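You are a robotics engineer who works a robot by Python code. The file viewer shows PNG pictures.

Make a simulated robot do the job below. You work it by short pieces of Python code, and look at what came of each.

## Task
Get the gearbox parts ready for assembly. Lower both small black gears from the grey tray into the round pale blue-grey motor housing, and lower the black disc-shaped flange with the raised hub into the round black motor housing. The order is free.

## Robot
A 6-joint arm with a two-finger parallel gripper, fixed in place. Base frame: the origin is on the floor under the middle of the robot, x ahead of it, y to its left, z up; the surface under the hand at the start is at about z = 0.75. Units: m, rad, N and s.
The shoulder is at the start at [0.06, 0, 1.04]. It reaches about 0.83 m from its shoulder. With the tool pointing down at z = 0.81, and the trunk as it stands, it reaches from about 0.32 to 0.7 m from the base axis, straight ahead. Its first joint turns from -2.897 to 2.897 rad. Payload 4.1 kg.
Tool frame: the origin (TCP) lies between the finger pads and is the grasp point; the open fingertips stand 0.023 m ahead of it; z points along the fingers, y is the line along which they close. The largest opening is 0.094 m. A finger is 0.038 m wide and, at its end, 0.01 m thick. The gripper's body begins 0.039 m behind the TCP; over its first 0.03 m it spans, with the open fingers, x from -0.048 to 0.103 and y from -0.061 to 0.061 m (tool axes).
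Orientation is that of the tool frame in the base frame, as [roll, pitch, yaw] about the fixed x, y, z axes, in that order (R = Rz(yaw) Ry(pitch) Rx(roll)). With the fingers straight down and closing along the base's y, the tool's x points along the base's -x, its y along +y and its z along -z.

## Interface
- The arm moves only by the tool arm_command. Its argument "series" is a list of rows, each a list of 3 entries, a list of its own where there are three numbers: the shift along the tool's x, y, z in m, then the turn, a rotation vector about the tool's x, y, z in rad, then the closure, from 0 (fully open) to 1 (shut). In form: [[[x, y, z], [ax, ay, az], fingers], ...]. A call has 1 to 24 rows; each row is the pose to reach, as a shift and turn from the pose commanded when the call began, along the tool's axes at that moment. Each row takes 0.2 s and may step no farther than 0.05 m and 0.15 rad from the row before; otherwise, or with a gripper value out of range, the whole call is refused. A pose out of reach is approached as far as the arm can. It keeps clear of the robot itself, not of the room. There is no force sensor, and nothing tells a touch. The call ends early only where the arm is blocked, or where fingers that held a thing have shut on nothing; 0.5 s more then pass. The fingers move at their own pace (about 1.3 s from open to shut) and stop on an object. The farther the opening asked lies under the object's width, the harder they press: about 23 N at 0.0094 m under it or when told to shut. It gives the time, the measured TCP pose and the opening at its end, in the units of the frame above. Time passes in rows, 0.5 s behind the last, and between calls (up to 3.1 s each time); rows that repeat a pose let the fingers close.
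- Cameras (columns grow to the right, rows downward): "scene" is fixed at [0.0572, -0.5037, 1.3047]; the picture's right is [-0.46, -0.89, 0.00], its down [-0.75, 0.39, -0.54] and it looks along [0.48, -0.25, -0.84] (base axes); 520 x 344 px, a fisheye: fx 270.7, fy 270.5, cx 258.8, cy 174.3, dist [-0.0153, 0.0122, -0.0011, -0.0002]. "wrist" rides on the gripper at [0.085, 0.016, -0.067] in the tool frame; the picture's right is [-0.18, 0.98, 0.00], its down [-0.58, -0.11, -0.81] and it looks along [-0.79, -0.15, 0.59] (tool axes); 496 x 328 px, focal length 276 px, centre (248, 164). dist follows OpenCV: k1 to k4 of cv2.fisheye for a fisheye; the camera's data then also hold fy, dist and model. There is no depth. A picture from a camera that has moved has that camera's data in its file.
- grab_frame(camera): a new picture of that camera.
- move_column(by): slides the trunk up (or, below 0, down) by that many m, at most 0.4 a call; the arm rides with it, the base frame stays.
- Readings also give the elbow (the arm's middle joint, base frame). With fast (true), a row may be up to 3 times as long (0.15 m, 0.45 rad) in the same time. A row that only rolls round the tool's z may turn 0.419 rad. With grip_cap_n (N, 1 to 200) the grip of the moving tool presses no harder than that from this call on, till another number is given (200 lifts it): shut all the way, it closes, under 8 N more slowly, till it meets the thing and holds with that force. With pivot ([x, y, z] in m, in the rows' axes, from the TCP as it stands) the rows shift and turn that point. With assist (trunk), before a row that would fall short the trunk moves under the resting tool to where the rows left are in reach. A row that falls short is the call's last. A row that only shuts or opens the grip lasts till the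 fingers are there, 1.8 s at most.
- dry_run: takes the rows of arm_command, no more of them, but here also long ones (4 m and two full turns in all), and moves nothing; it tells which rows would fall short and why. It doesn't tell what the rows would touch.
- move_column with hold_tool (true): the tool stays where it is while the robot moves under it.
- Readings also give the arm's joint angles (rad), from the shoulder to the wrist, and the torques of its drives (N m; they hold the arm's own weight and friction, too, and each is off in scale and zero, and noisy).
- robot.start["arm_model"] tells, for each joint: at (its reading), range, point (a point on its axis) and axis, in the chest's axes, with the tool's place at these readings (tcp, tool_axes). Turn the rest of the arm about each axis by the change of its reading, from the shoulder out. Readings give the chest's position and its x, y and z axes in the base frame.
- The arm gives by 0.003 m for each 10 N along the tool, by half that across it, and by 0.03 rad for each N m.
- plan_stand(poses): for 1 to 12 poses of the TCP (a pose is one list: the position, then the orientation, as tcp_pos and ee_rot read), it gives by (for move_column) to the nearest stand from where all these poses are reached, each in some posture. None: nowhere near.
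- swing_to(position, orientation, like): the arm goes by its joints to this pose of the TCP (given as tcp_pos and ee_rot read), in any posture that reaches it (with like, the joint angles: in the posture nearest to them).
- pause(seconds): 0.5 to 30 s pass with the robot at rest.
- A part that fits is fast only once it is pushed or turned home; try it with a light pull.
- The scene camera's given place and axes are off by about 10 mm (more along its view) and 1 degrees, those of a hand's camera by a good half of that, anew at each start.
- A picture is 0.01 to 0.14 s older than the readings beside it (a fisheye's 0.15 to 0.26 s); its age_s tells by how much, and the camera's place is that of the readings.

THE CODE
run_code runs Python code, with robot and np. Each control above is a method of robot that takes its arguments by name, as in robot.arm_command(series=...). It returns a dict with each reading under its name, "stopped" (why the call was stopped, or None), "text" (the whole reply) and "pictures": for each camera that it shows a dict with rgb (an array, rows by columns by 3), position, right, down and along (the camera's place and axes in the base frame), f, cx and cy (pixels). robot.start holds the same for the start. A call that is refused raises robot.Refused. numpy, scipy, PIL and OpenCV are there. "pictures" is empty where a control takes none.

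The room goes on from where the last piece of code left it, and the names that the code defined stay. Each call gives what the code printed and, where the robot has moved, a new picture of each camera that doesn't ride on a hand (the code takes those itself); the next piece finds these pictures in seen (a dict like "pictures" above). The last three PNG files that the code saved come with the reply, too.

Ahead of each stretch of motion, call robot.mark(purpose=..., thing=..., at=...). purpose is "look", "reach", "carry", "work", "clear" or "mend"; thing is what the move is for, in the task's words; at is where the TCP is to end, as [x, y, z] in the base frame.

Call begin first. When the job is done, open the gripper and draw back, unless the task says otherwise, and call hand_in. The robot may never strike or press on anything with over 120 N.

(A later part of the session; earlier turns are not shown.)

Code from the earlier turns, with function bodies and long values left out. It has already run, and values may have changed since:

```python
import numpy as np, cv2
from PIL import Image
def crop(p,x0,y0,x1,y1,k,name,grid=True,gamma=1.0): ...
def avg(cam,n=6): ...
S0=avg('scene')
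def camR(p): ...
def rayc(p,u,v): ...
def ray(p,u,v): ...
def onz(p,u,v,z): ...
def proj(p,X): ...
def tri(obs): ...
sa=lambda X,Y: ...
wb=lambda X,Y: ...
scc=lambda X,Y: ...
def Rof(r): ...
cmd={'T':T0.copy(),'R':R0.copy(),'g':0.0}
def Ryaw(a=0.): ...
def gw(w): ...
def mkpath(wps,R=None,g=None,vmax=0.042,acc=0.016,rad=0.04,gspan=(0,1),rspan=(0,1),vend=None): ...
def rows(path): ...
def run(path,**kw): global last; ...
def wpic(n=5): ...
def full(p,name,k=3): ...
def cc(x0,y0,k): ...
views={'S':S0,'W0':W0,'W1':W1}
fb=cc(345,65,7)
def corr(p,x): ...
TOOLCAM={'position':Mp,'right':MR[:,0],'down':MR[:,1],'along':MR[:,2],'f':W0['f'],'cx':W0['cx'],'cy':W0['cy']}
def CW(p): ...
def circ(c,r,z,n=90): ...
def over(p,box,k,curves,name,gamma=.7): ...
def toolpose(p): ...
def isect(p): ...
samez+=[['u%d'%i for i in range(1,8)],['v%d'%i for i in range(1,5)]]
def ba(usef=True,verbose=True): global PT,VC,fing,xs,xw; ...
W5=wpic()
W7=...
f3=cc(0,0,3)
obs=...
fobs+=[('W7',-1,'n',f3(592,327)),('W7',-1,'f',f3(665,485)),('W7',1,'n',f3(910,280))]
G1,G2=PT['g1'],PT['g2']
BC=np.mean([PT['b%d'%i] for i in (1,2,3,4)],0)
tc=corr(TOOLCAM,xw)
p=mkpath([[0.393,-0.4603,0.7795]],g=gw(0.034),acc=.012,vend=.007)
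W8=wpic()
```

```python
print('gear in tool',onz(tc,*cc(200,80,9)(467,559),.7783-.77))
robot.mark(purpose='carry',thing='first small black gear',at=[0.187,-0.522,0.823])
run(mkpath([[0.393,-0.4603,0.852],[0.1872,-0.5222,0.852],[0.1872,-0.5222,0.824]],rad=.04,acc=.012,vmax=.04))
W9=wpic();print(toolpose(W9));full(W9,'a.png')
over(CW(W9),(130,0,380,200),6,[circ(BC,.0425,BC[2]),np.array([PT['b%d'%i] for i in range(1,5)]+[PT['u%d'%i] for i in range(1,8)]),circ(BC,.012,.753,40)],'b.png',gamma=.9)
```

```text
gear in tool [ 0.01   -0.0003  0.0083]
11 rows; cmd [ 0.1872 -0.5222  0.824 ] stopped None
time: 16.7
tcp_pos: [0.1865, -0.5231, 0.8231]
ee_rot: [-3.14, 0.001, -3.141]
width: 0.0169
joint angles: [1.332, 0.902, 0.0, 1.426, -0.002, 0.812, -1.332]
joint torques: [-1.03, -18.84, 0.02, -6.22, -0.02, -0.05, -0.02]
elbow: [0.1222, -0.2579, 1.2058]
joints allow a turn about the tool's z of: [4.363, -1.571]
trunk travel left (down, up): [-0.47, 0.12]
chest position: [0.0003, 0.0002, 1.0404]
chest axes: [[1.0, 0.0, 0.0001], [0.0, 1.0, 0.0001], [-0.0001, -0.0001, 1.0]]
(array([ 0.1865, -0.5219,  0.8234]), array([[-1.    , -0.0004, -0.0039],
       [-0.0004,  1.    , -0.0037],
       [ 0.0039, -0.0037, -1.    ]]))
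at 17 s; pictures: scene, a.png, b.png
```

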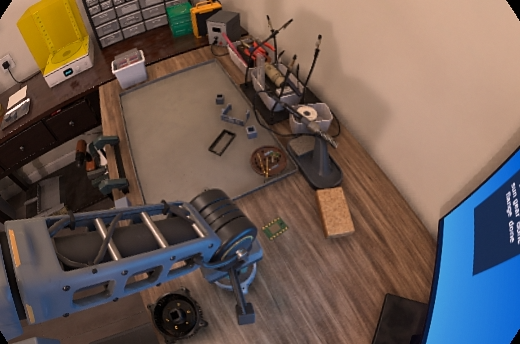

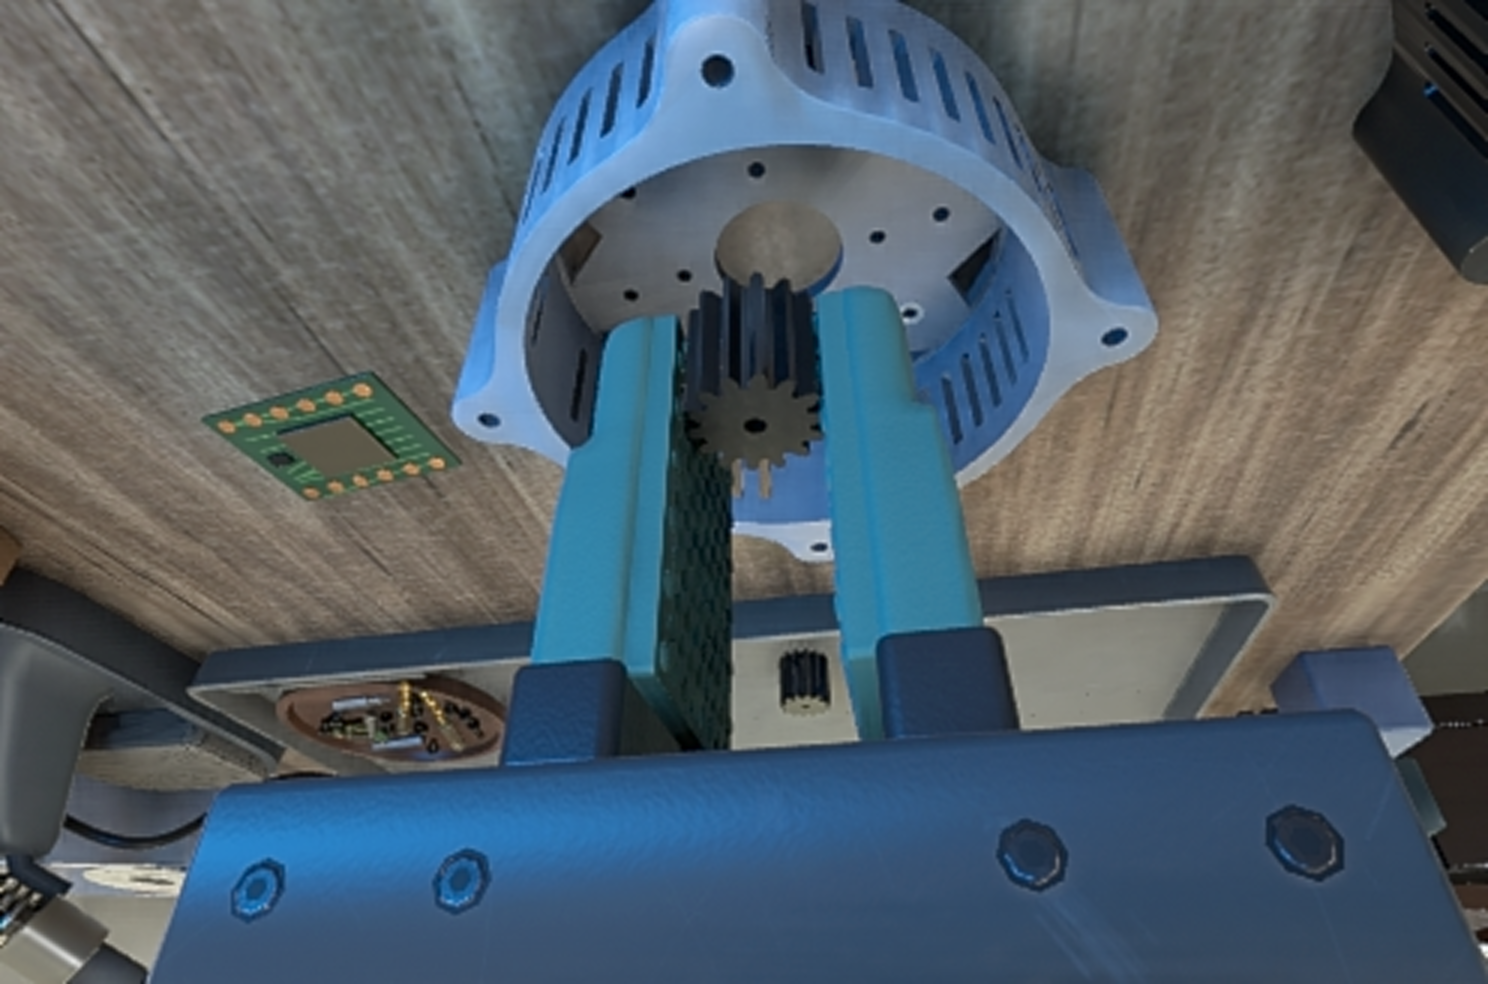

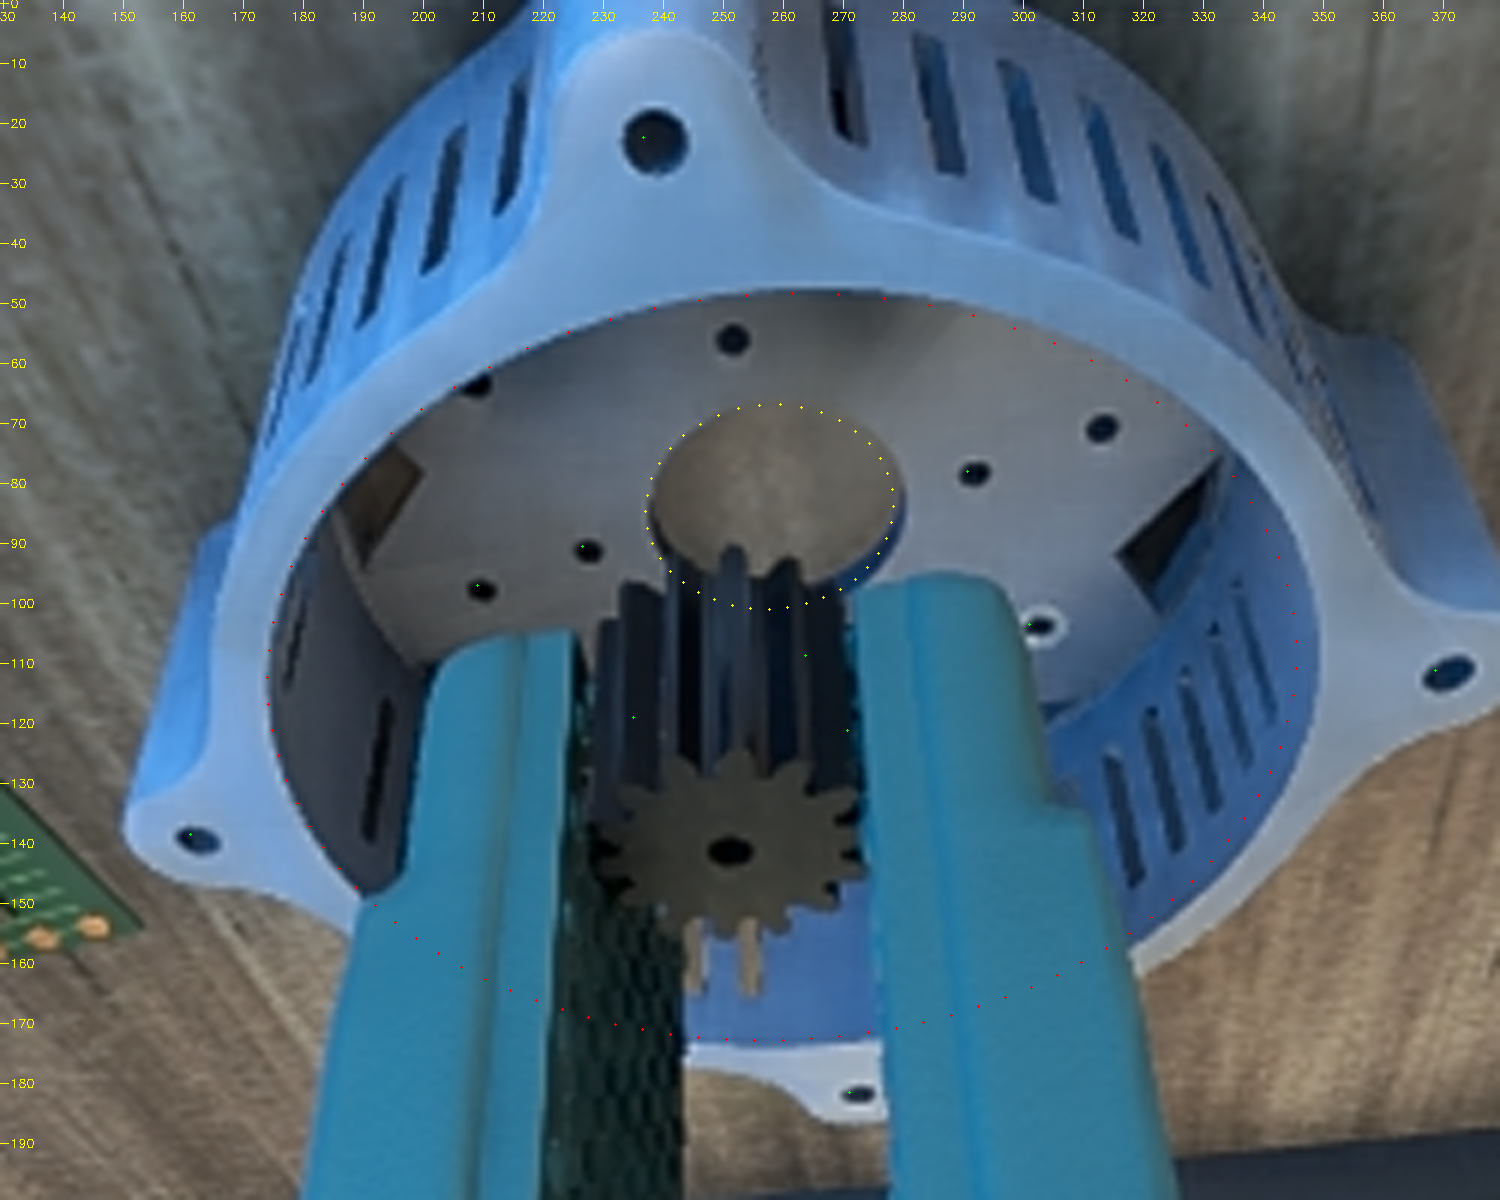

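```python
robot.mark(purpose='carry',thing='first small black gear',at=[0.1865,-0.5218,0.780])
run(mkpath([[0.1870,-0.5218,0.7805]],acc=.012,vend=.005))
W10=wpic();print(toolpose(W10));full(W10,'a.png')
over(CW(W10),(130,70,400,260),6,[circ(BC,.043,BC[2]),np.array([PT['b%d'%i] for i in range(1,5)]+[PT['u%d'%i] for i in range(1,8)]),circ(BC-[.022,0,0],.0094,.7716,40)],'b.png',gamma=.9)
```

```text
5 rows; cmd [ 0.187  -0.5218  0.7805] stopped None
time: 18.2
tcp_pos: [0.1871, -0.5217, 0.7789]
ee_rot: [3.141, -0.002, 3.14]
width: 0.0169
joint angles: [1.332, 0.997, 0.0, 1.4, -0.002, 0.745, -1.33]
joint torques: [-0.73, -19.15, 0.34, -5.89, -0.13, -0.06, -0.03]
elbow: [0.129, -0.2735, 1.1772]
joints allow a turn about the tool's z of: [4.363, -1.571]
trunk travel left (down, up): [-0.47, 0.12]
chest position: [0.0004, 0.0003, 1.0404]
chest axes: [[1.0, 0.0, 0.0], [0.0, 1.0, 0.0], [0.0, 0.0, 1.0]]
(array([ 0.1862, -0.5218,  0.7792]), array([[-1.    ,  0.0008, -0.0011],
       [ 0.0008,  1.    , -0.0026],
       [ 0.0011, -0.0026, -1.    ]]))
at 18 s; pictures: scene, a.png, b.png
```

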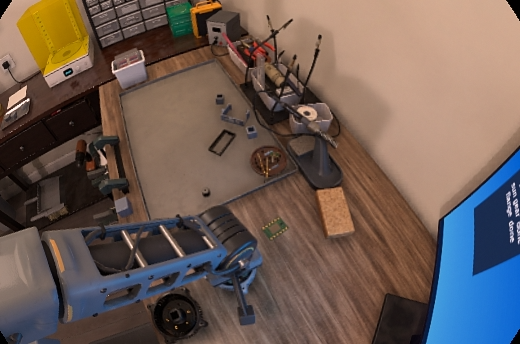

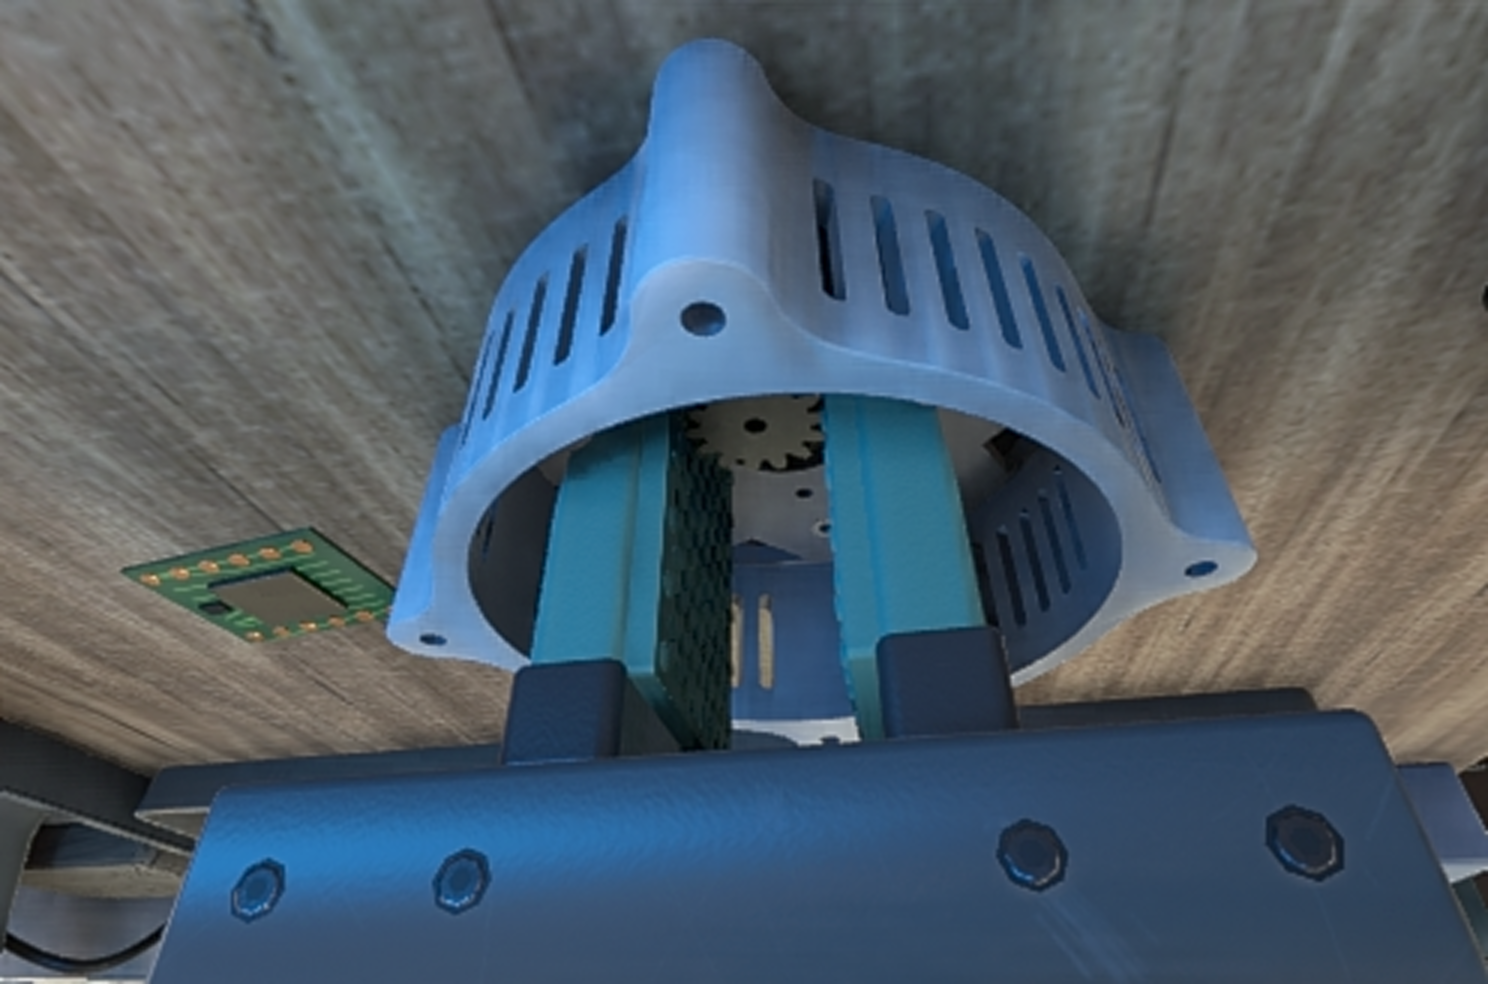

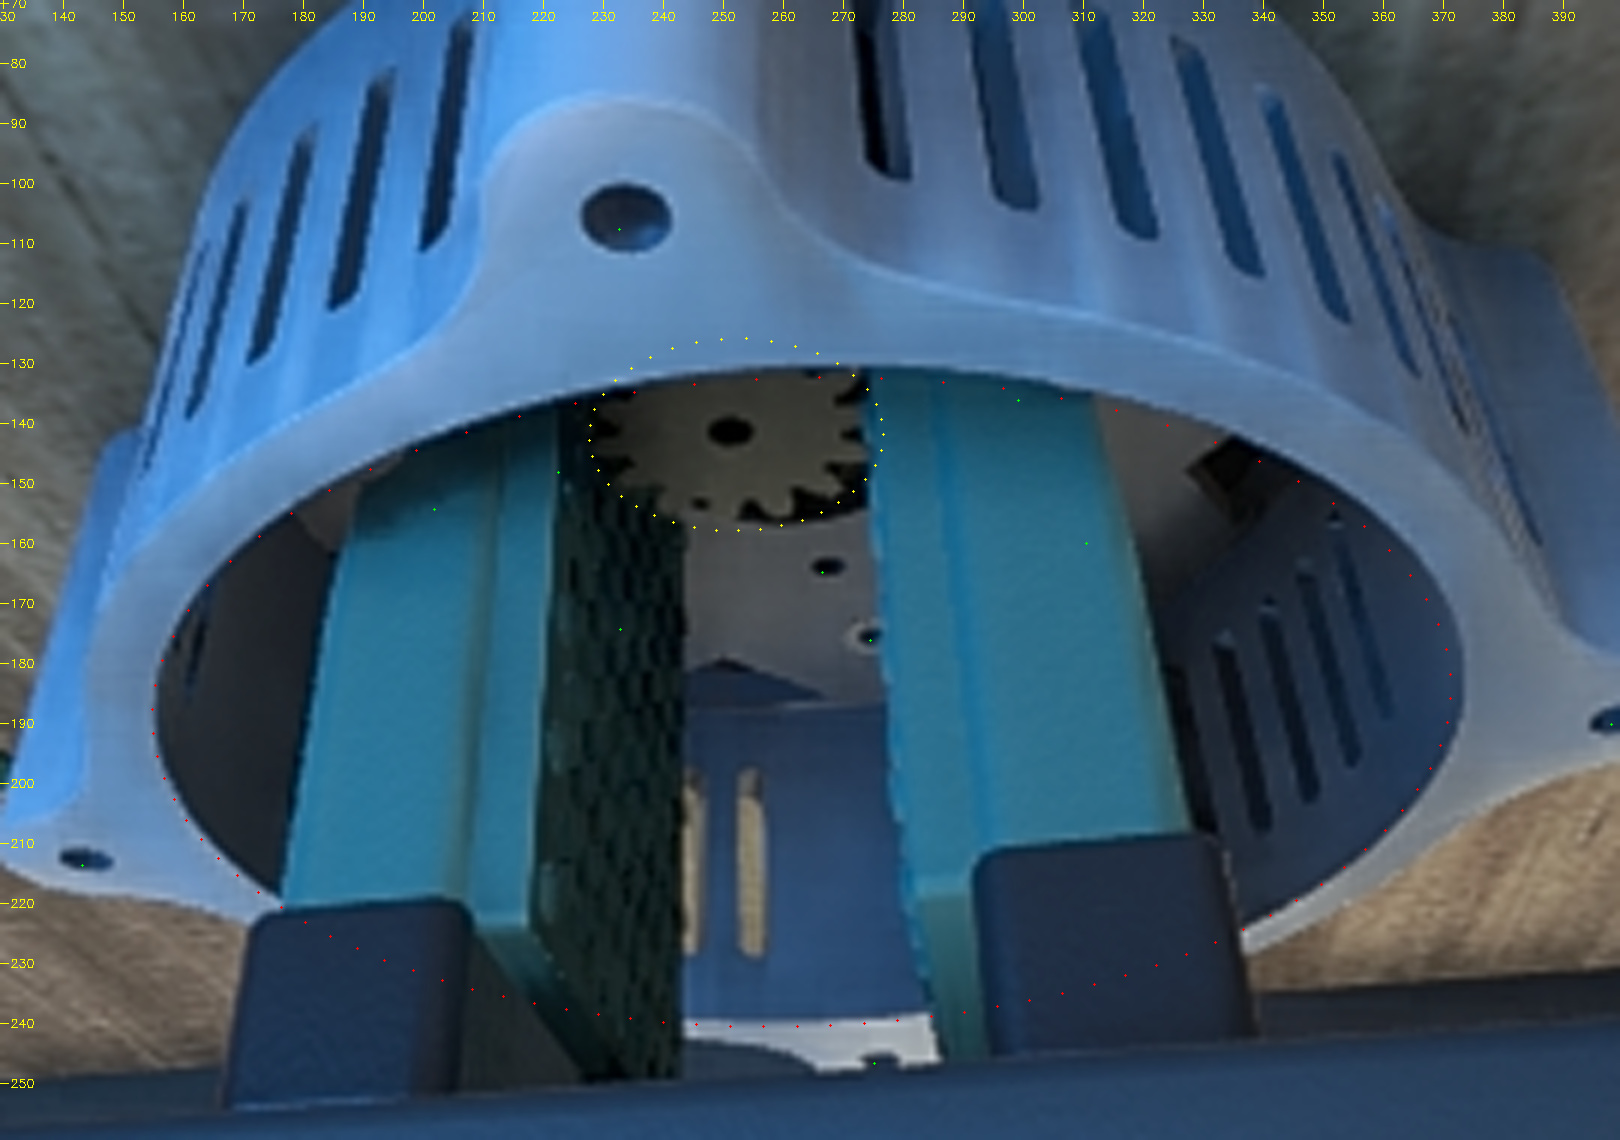

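```python
robot.mark(purpose='clear',thing='first small black gear',at=[0.1865,-0.5218,0.780])
run([(cmd['T'],cmd['R'],gw(0.0245))])
W11=wpic()
im1=crop(W10,200,110,310,190,7,'c.png',gamma=.7);im2=crop(W11,200,110,310,190,7,'c.png',gamma=.7);Image.fromarray(np.hstack([im1,im2])).save('c.png')
if last['width']>0.022:
    robot.mark(purpose='reach',thing='second small black gear',at=[0.370,-0.5412,0.808])
    run(mkpath([[0.1870,-0.5218,0.855],[0.3708,-0.5415,0.845],[0.3708,-0.5415,0.809]],g=gw(0.036),gspan=(.35,.8),rad=.035,acc=.011,vmax=.04))
    W12=wpic();print(toolpose(W12))
    over(CW(W12),(150,40,370,200),6,[circ(G2,.0094,G2[2],40),circ(G2,.0094,.7513,40)],'a.png')
    S2=avg('scene');crop(S2,135,225,315,344,8,'b.png',gamma=0.7)
```

```text
1 rows; cmd [ 0.187  -0.5218  0.7805] stopped None
time: 18.9
tcp_pos: [0.1871, -0.5218, 0.7788]
ee_rot: [3.141, -0.002, 3.14]
width: 0.0242
joint angles: [1.332, 0.997, 0.0, 1.4, -0.002, 0.745, -1.33]
joint torques: [-0.53, -18.63, 0.32, -5.92, -0.02, -0.06, -0.04]
elbow: [0.129, -0.2735, 1.1772]
joints allow a turn about the tool's z of: [4.363, -1.571]
trunk travel left (down, up): [-0.47, 0.12]
chest position: [0.0004, 0.0002, 1.0404]
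chest axes: [[1.0, 0.0, 0.0], [0.0, 1.0, 0.0001], [0.0, -0.0001, 1.0]]
11 rows; cmd [ 0.3708 -0.5415  0.809 ] stopped None
time: 21.5
tcp_pos: [0.3694, -0.5415, 0.8065]
ee_rot: [-3.137, 0.002, -3.141]
width: 0.0372
joint angles: [1.051, 1.239, 0.0, 0.81, -0.002, 1.087, -1.049]
joint torques: [-0.59, -21.83, 0.19, -6.85, -0.01, -0.15, -0.06]
elbow: [0.2129, -0.2656, 1.1067]
joints allow a turn about the tool's z of: [4.014, -1.92]
trunk travel left (down, up): [-0.47, 0.12]
chest position: [0.0004, 0.0002, 1.0404]
chest axes: [[1.0, 0.0, 0.0], [0.0, 1.0, 0.0001], [0.0, -0.0001, 1.0]]
(array([ 0.3685, -0.5415,  0.8078]), array([[-1.    , -0.0009,  0.0006],
       [-0.001 ,  1.    , -0.007 ],
       [-0.0006, -0.007 , -1.    ]]))
at 22 s; pictures: scene, c.png, a.png, b.png
```

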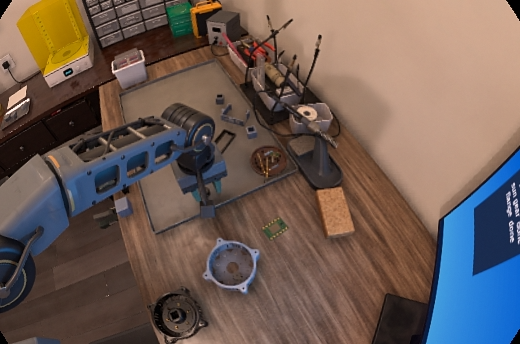

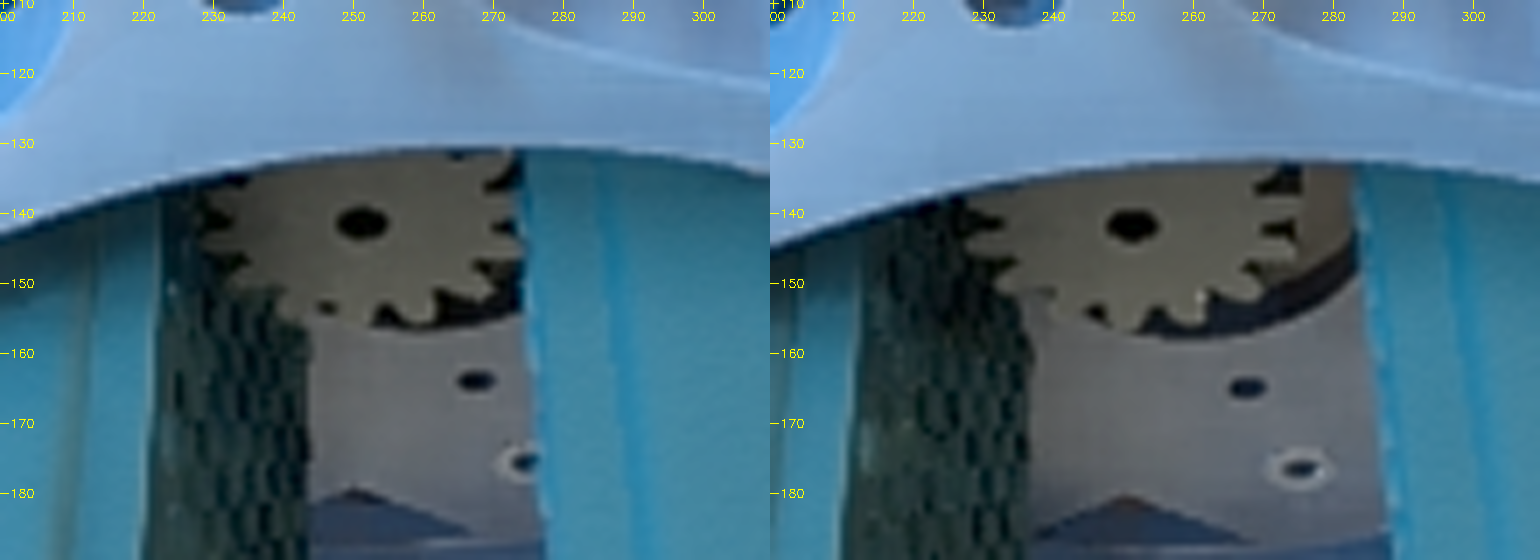

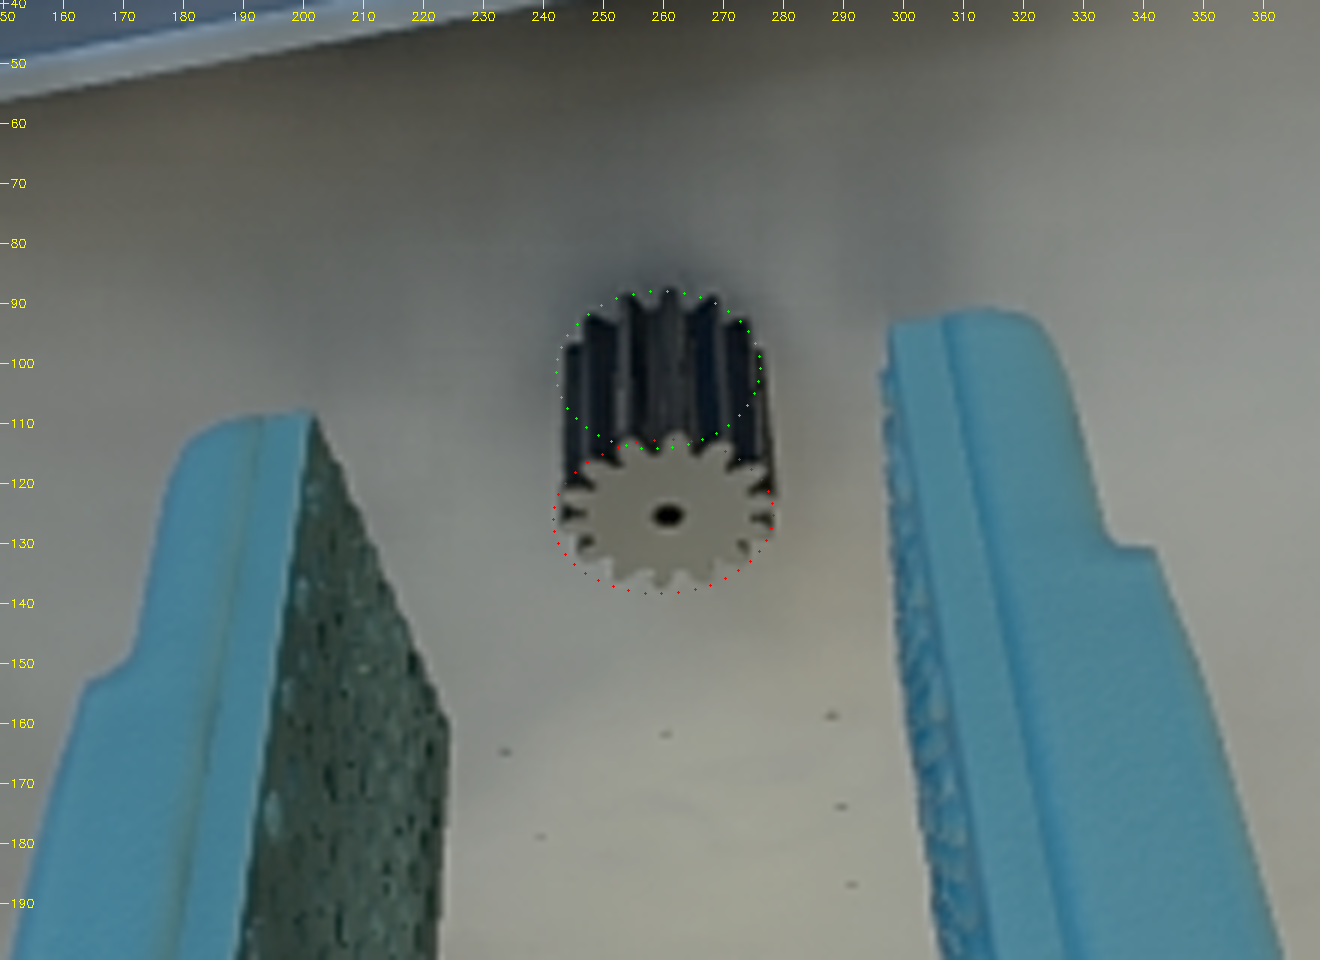

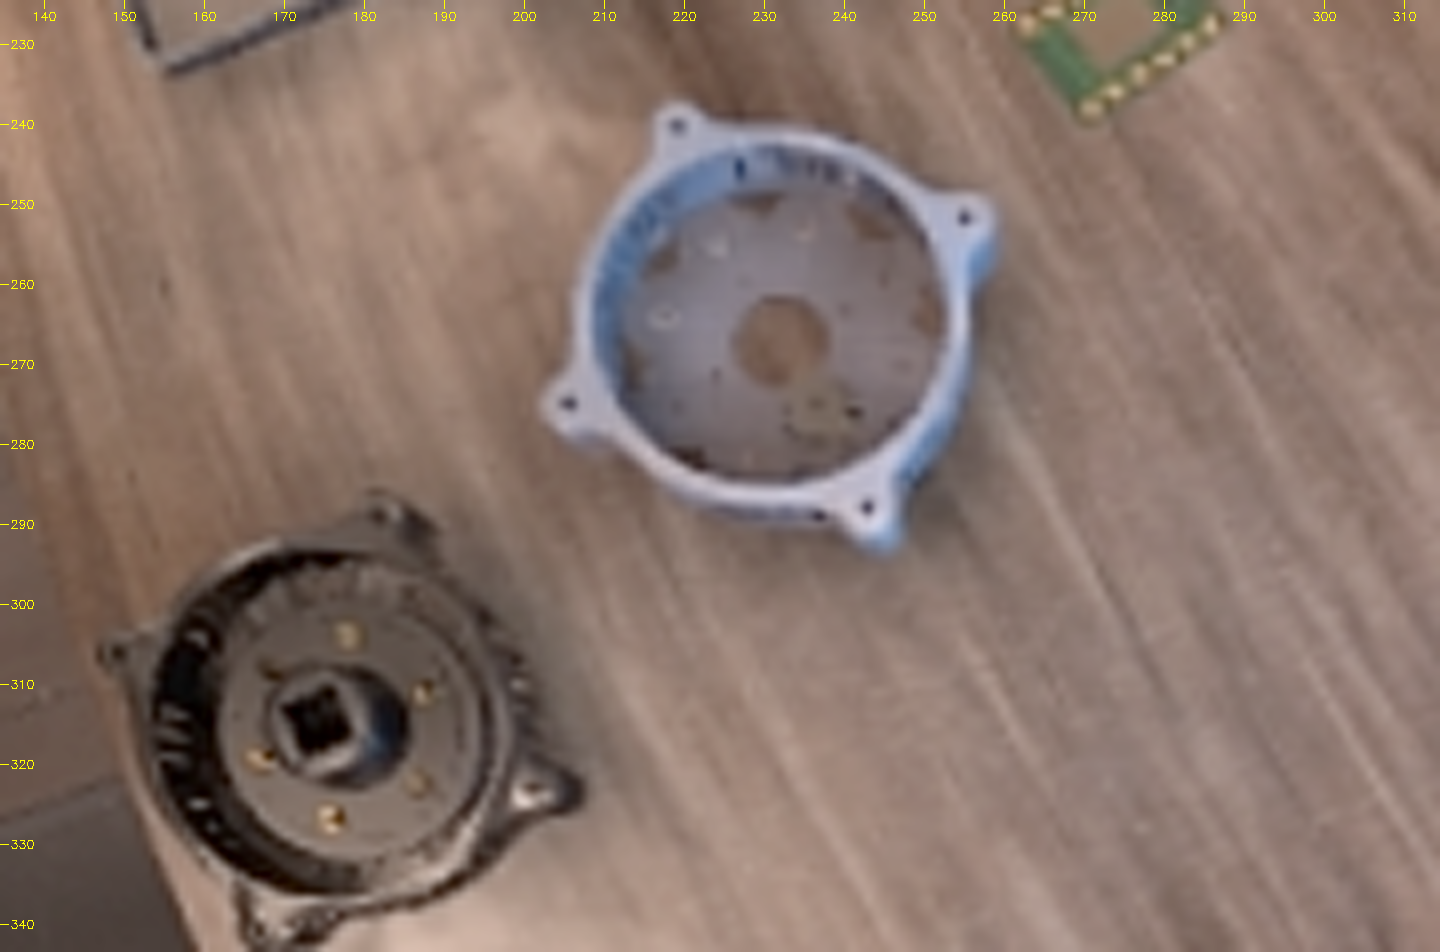

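```python
robot.mark(purpose='reach',thing='second small black gear',at=[0.3705,-0.5412,0.779])
p=mkpath([[0.3719,-0.5412,0.780]],g=gw(0.033),acc=.012,vend=.007)
run(p+[(p[-1][0],p[-1][1],1.0)])
W13=wpic();print(toolpose(W13));full(W13,'a.png')
over(CW(W13),(200,90,310,200),9,[circ(G2,.0094,G2[2],40),circ(G2,.0094,.7513,40)],'b.png')
```

```text
5 rows; cmd [ 0.3719 -0.5412  0.78  ] stopped None
time: 23.4
tcp_pos: [0.3708, -0.5417, 0.7793]
ee_rot: [-3.137, 0.002, -3.141]
width: 0.017
joint angles: [1.049, 1.304, 0.0, 0.77, -0.002, 1.063, -1.047]
joint torques: [-0.45, -21.61, 0.32, -7.0, -0.06, -0.06, -0.04]
elbow: [0.2168, -0.2695, 1.0899]
joints allow a turn about the tool's z of: [4.014, -1.92]
trunk travel left (down, up): [-0.47, 0.12]
chest position: [0.0004, 0.0002, 1.0404]
chest axes: [[1.0, 0.0, 0.0], [0.0, 1.0, 0.0001], [0.0, -0.0001, 1.0]]
(array([ 0.3701, -0.5416,  0.7799]), array([[-1.    , -0.0006, -0.0003],
       [-0.0006,  1.    , -0.0056],
       [ 0.0003, -0.0056, -1.    ]]))
at 23 s; pictures: scene, a.png, b.png
```

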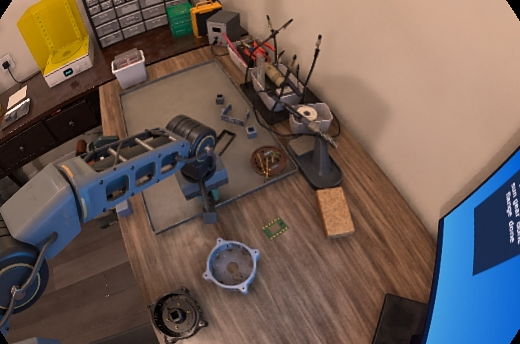

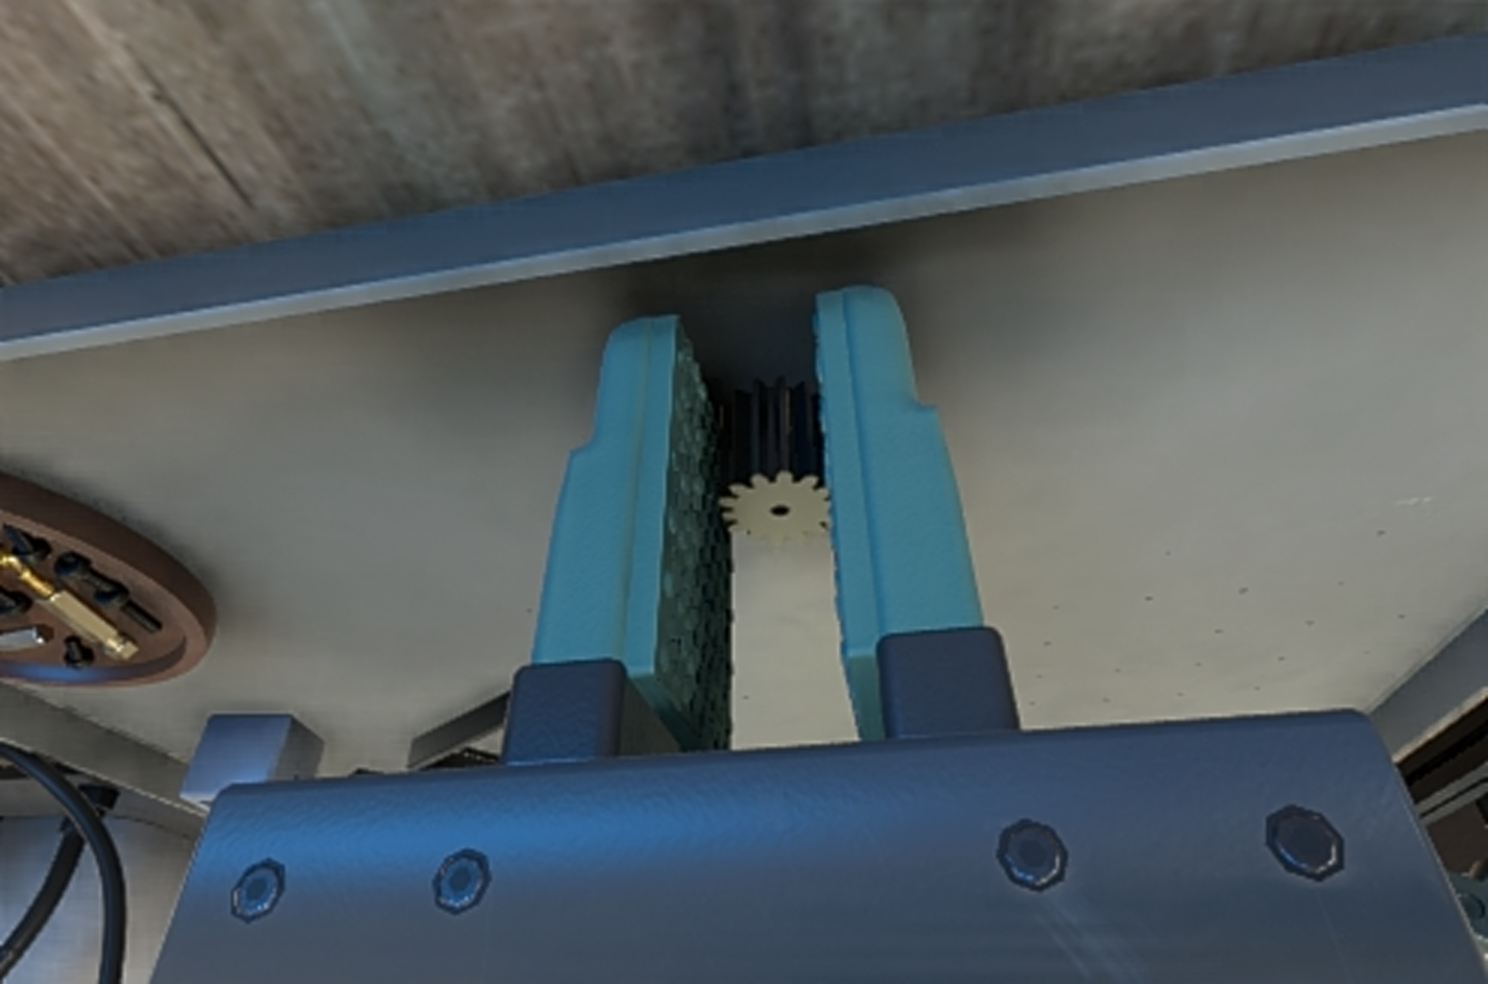

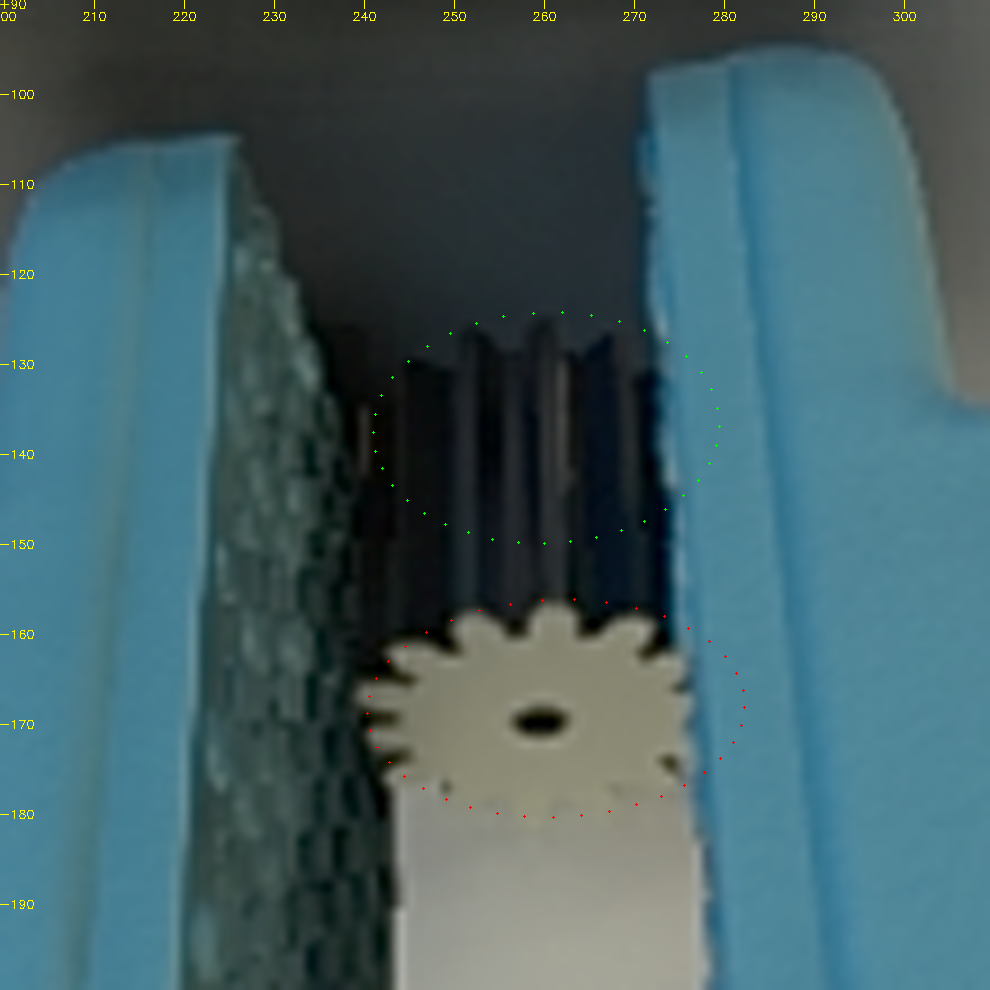

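```python
print('gear in tool',onz(tc,*cc(200,90,9)(540,722),.7793-.77))
robot.mark(purpose='carry',thing='second small black gear',at=[0.2094,-0.5218,0.823])
run(mkpath([[0.3719,-0.5412,0.852],[0.2098,-0.5218,0.852],[0.2098,-0.5218,0.824]],rad=.04,acc=.012,vmax=.04))
W14=wpic();print(toolpose(W14))
over(CW(W14),(130,0,380,200),6,[circ(BC,.043,BC[2]),np.array([PT['b%d'%i] for i in range(1,5)]+[PT['u%d'%i] for i in range(1,8)]),circ(BC-[.022,0,0],.0094,.7716,40)],'b.png',gamma=.8)
```

```text
gear in tool [-0.0107 -0.0003  0.0093]
10 rows; cmd [ 0.2098 -0.5218  0.824 ] stopped None
time: 25.9
tcp_pos: [0.2092, -0.5218, 0.8232]
ee_rot: [3.14, 0.0, 3.141]
width: 0.017
joint angles: [1.292, 0.915, 0.0, 1.398, 0.0, 0.829, -1.292]
joint torques: [-0.71, -18.52, 0.25, -6.08, -0.02, -0.11, -0.06]
elbow: [0.1337, -0.2577, 1.203]
joints allow a turn about the tool's z of: [4.189, -1.571]
trunk travel left (down, up): [-0.47, 0.12]
chest position: [0.0004, 0.0002, 1.0404]
chest axes: [[1.0, 0.0, 0.0], [0.0, 1.0, 0.0], [0.0, 0.0, 1.0]]
(array([ 0.2086, -0.5215,  0.8235]), array([[-1.    , -0.0003, -0.0014],
       [-0.0003,  1.    , -0.003 ],
       [ 0.0014, -0.003 , -1.    ]]))
at 26 s; pictures: scene, b.png
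```

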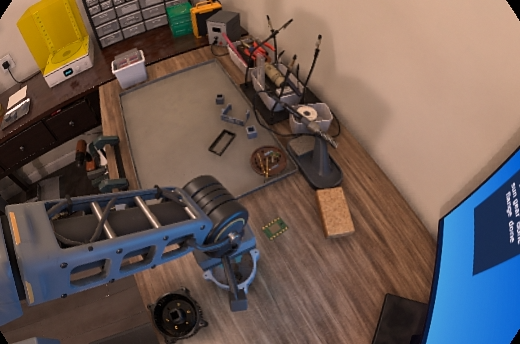

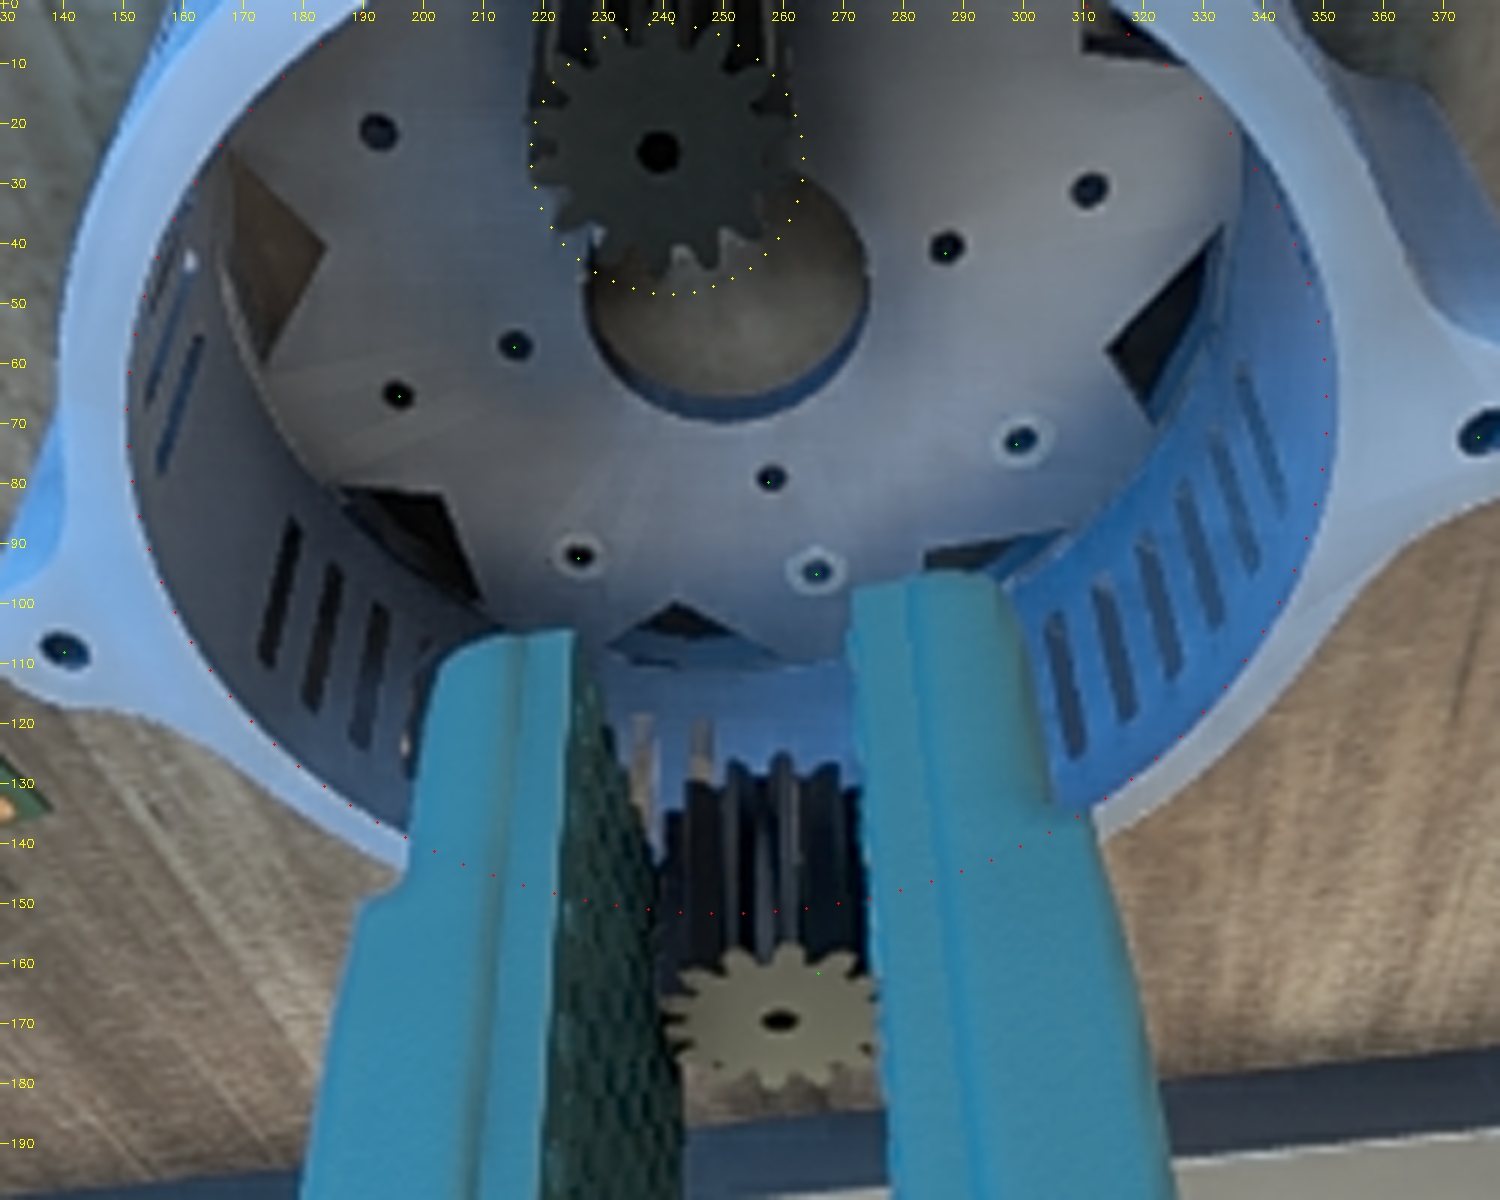

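```python
robot.mark(purpose='carry',thing='second small black gear',at=[0.2094,-0.5216,0.780])
run(mkpath([[0.2102,-0.5215,0.7811]],acc=.012,vend=.005))
W15=wpic();print(toolpose(W15))
over(CW(W15),(110,40,400,250),5,[circ(BC,.043,BC[2]),np.array([PT['b%d'%i] for i in range(1,5)]+[PT['u%d'%i] for i in range(1,8)]),circ(BC+[.022,0,0],.0094,.7716,40),circ(BC+[.022,0,0],.0094,.7529,40)],'b.png',gamma=.7)
```

```text
5 rows; cmd [ 0.2102 -0.5215  0.7811] stopped None
time: 27.2
tcp_pos: [0.2096, -0.5215, 0.781]
ee_rot: [3.14, 0.0, 3.141]
width: 0.017
joint angles: [1.29, 1.007, 0.0, 1.37, 0.0, 0.763, -1.29]
joint torques: [-0.63, -19.35, 0.16, -5.36, 0.07, -0.06, -0.09]
elbow: [0.1368, -0.2748, 1.1766]
joints allow a turn about the tool's z of: [4.189, -1.571]
trunk travel left (down, up): [-0.47, 0.12]
chest position: [0.0003, 0.0003, 1.0404]
chest axes: [[1.0, 0.0, 0.0001], [0.0, 1.0, 0.0], [-0.0001, 0.0, 1.0]]
(array([ 0.2096, -0.5224,  0.7817]), array([[-1.    , -0.0001, -0.0008],
       [-0.0001,  1.    , -0.0032],
       [ 0.0008, -0.0032, -1.    ]]))
at 27 s; pictures: scene, b.png
```

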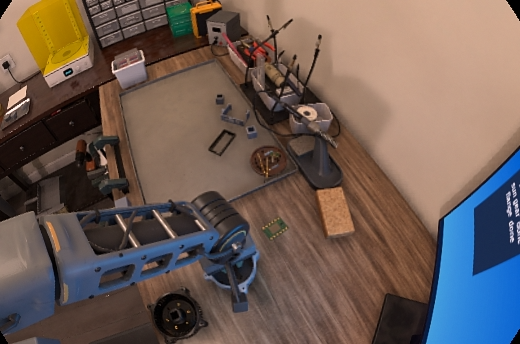

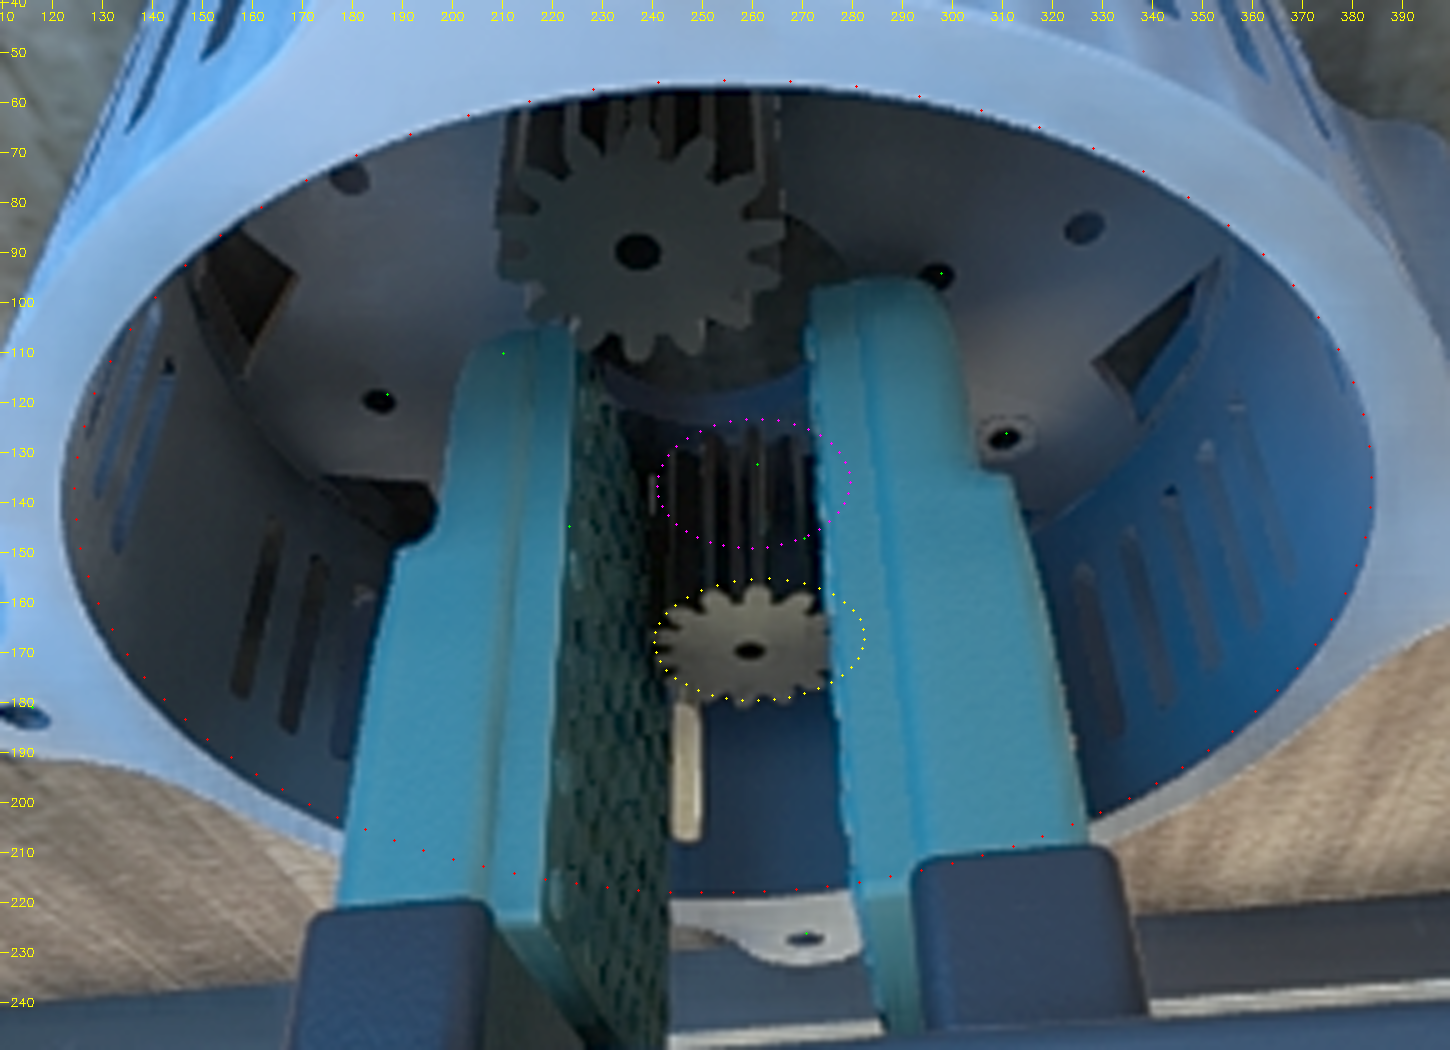

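```python
robot.mark(purpose='clear',thing='second small black gear',at=[0.12,-0.475,0.92])
run([(cmd['T'],cmd['R'],gw(0.0245))])
if last['width']>0.022:
    run(mkpath([[0.2102,-0.5215,0.86],[0.12,-0.475,0.92]],g=0.0,gspan=(.3,.75),rad=.035,acc=.011,vmax=.036))
    W16=wpic();full(W16,'a.png')
    S3=avg('scene');crop(S3,135,225,315,344,8,'b.png',gamma=0.7)
    Image.fromarray(np.vstack([S0['rgb'],S3['rgb']])).resize((1040,1376),Image.LANCZOS).save('c.png')
```

```text
1 rows; cmd [ 0.2102 -0.5215  0.7811] stopped None
time: 27.9
tcp_pos: [0.2095, -0.5215, 0.7808]
ee_rot: [3.14, 0.0, 3.141]
width: 0.024
joint angles: [1.29, 1.007, 0.0, 1.372, 0.0, 0.763, -1.29]
joint torques: [-0.83, -19.0, 0.17, -6.08, -0.05, -0.05, -0.03]
elbow: [0.1368, -0.2748, 1.1766]
joints allow a turn about the tool's z of: [4.189, -1.571]
trunk travel left (down, up): [-0.47, 0.12]
chest position: [0.0004, 0.0002, 1.0404]
chest axes: [[1.0, 0.0, 0.0], [0.0, 1.0, 0.0001], [0.0, -0.0001, 1.0]]
9 rows; cmd [ 0.12  -0.475  0.92 ] stopped None
time: 30.1
tcp_pos: [0.121, -0.4756, 0.9187]
ee_rot: [-3.14, -0.005, 3.141]
width: 0.0944
joint angles: [1.445, 0.564, 0.0, 1.703, -0.003, 0.873, -1.442]
joint torques: [-0.74, -15.03, 0.3, -6.64, -0.16, 0.06, -0.01]
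elbow: [0.0847, -0.1973, 1.2825]
joints allow a turn about the tool's z of: [4.363, -1.571]
trunk travel left (down, up): [-0.47, 0.12]
chest position: [0.0004, 0.0002, 1.0404]
chest axes: [[1.0, 0.0, 0.0], [0.0, 1.0, 0.0001], [0.0, -0.0001, 1.0]]
at 30 s; pictures: scene, a.png, b.png, c.png
```

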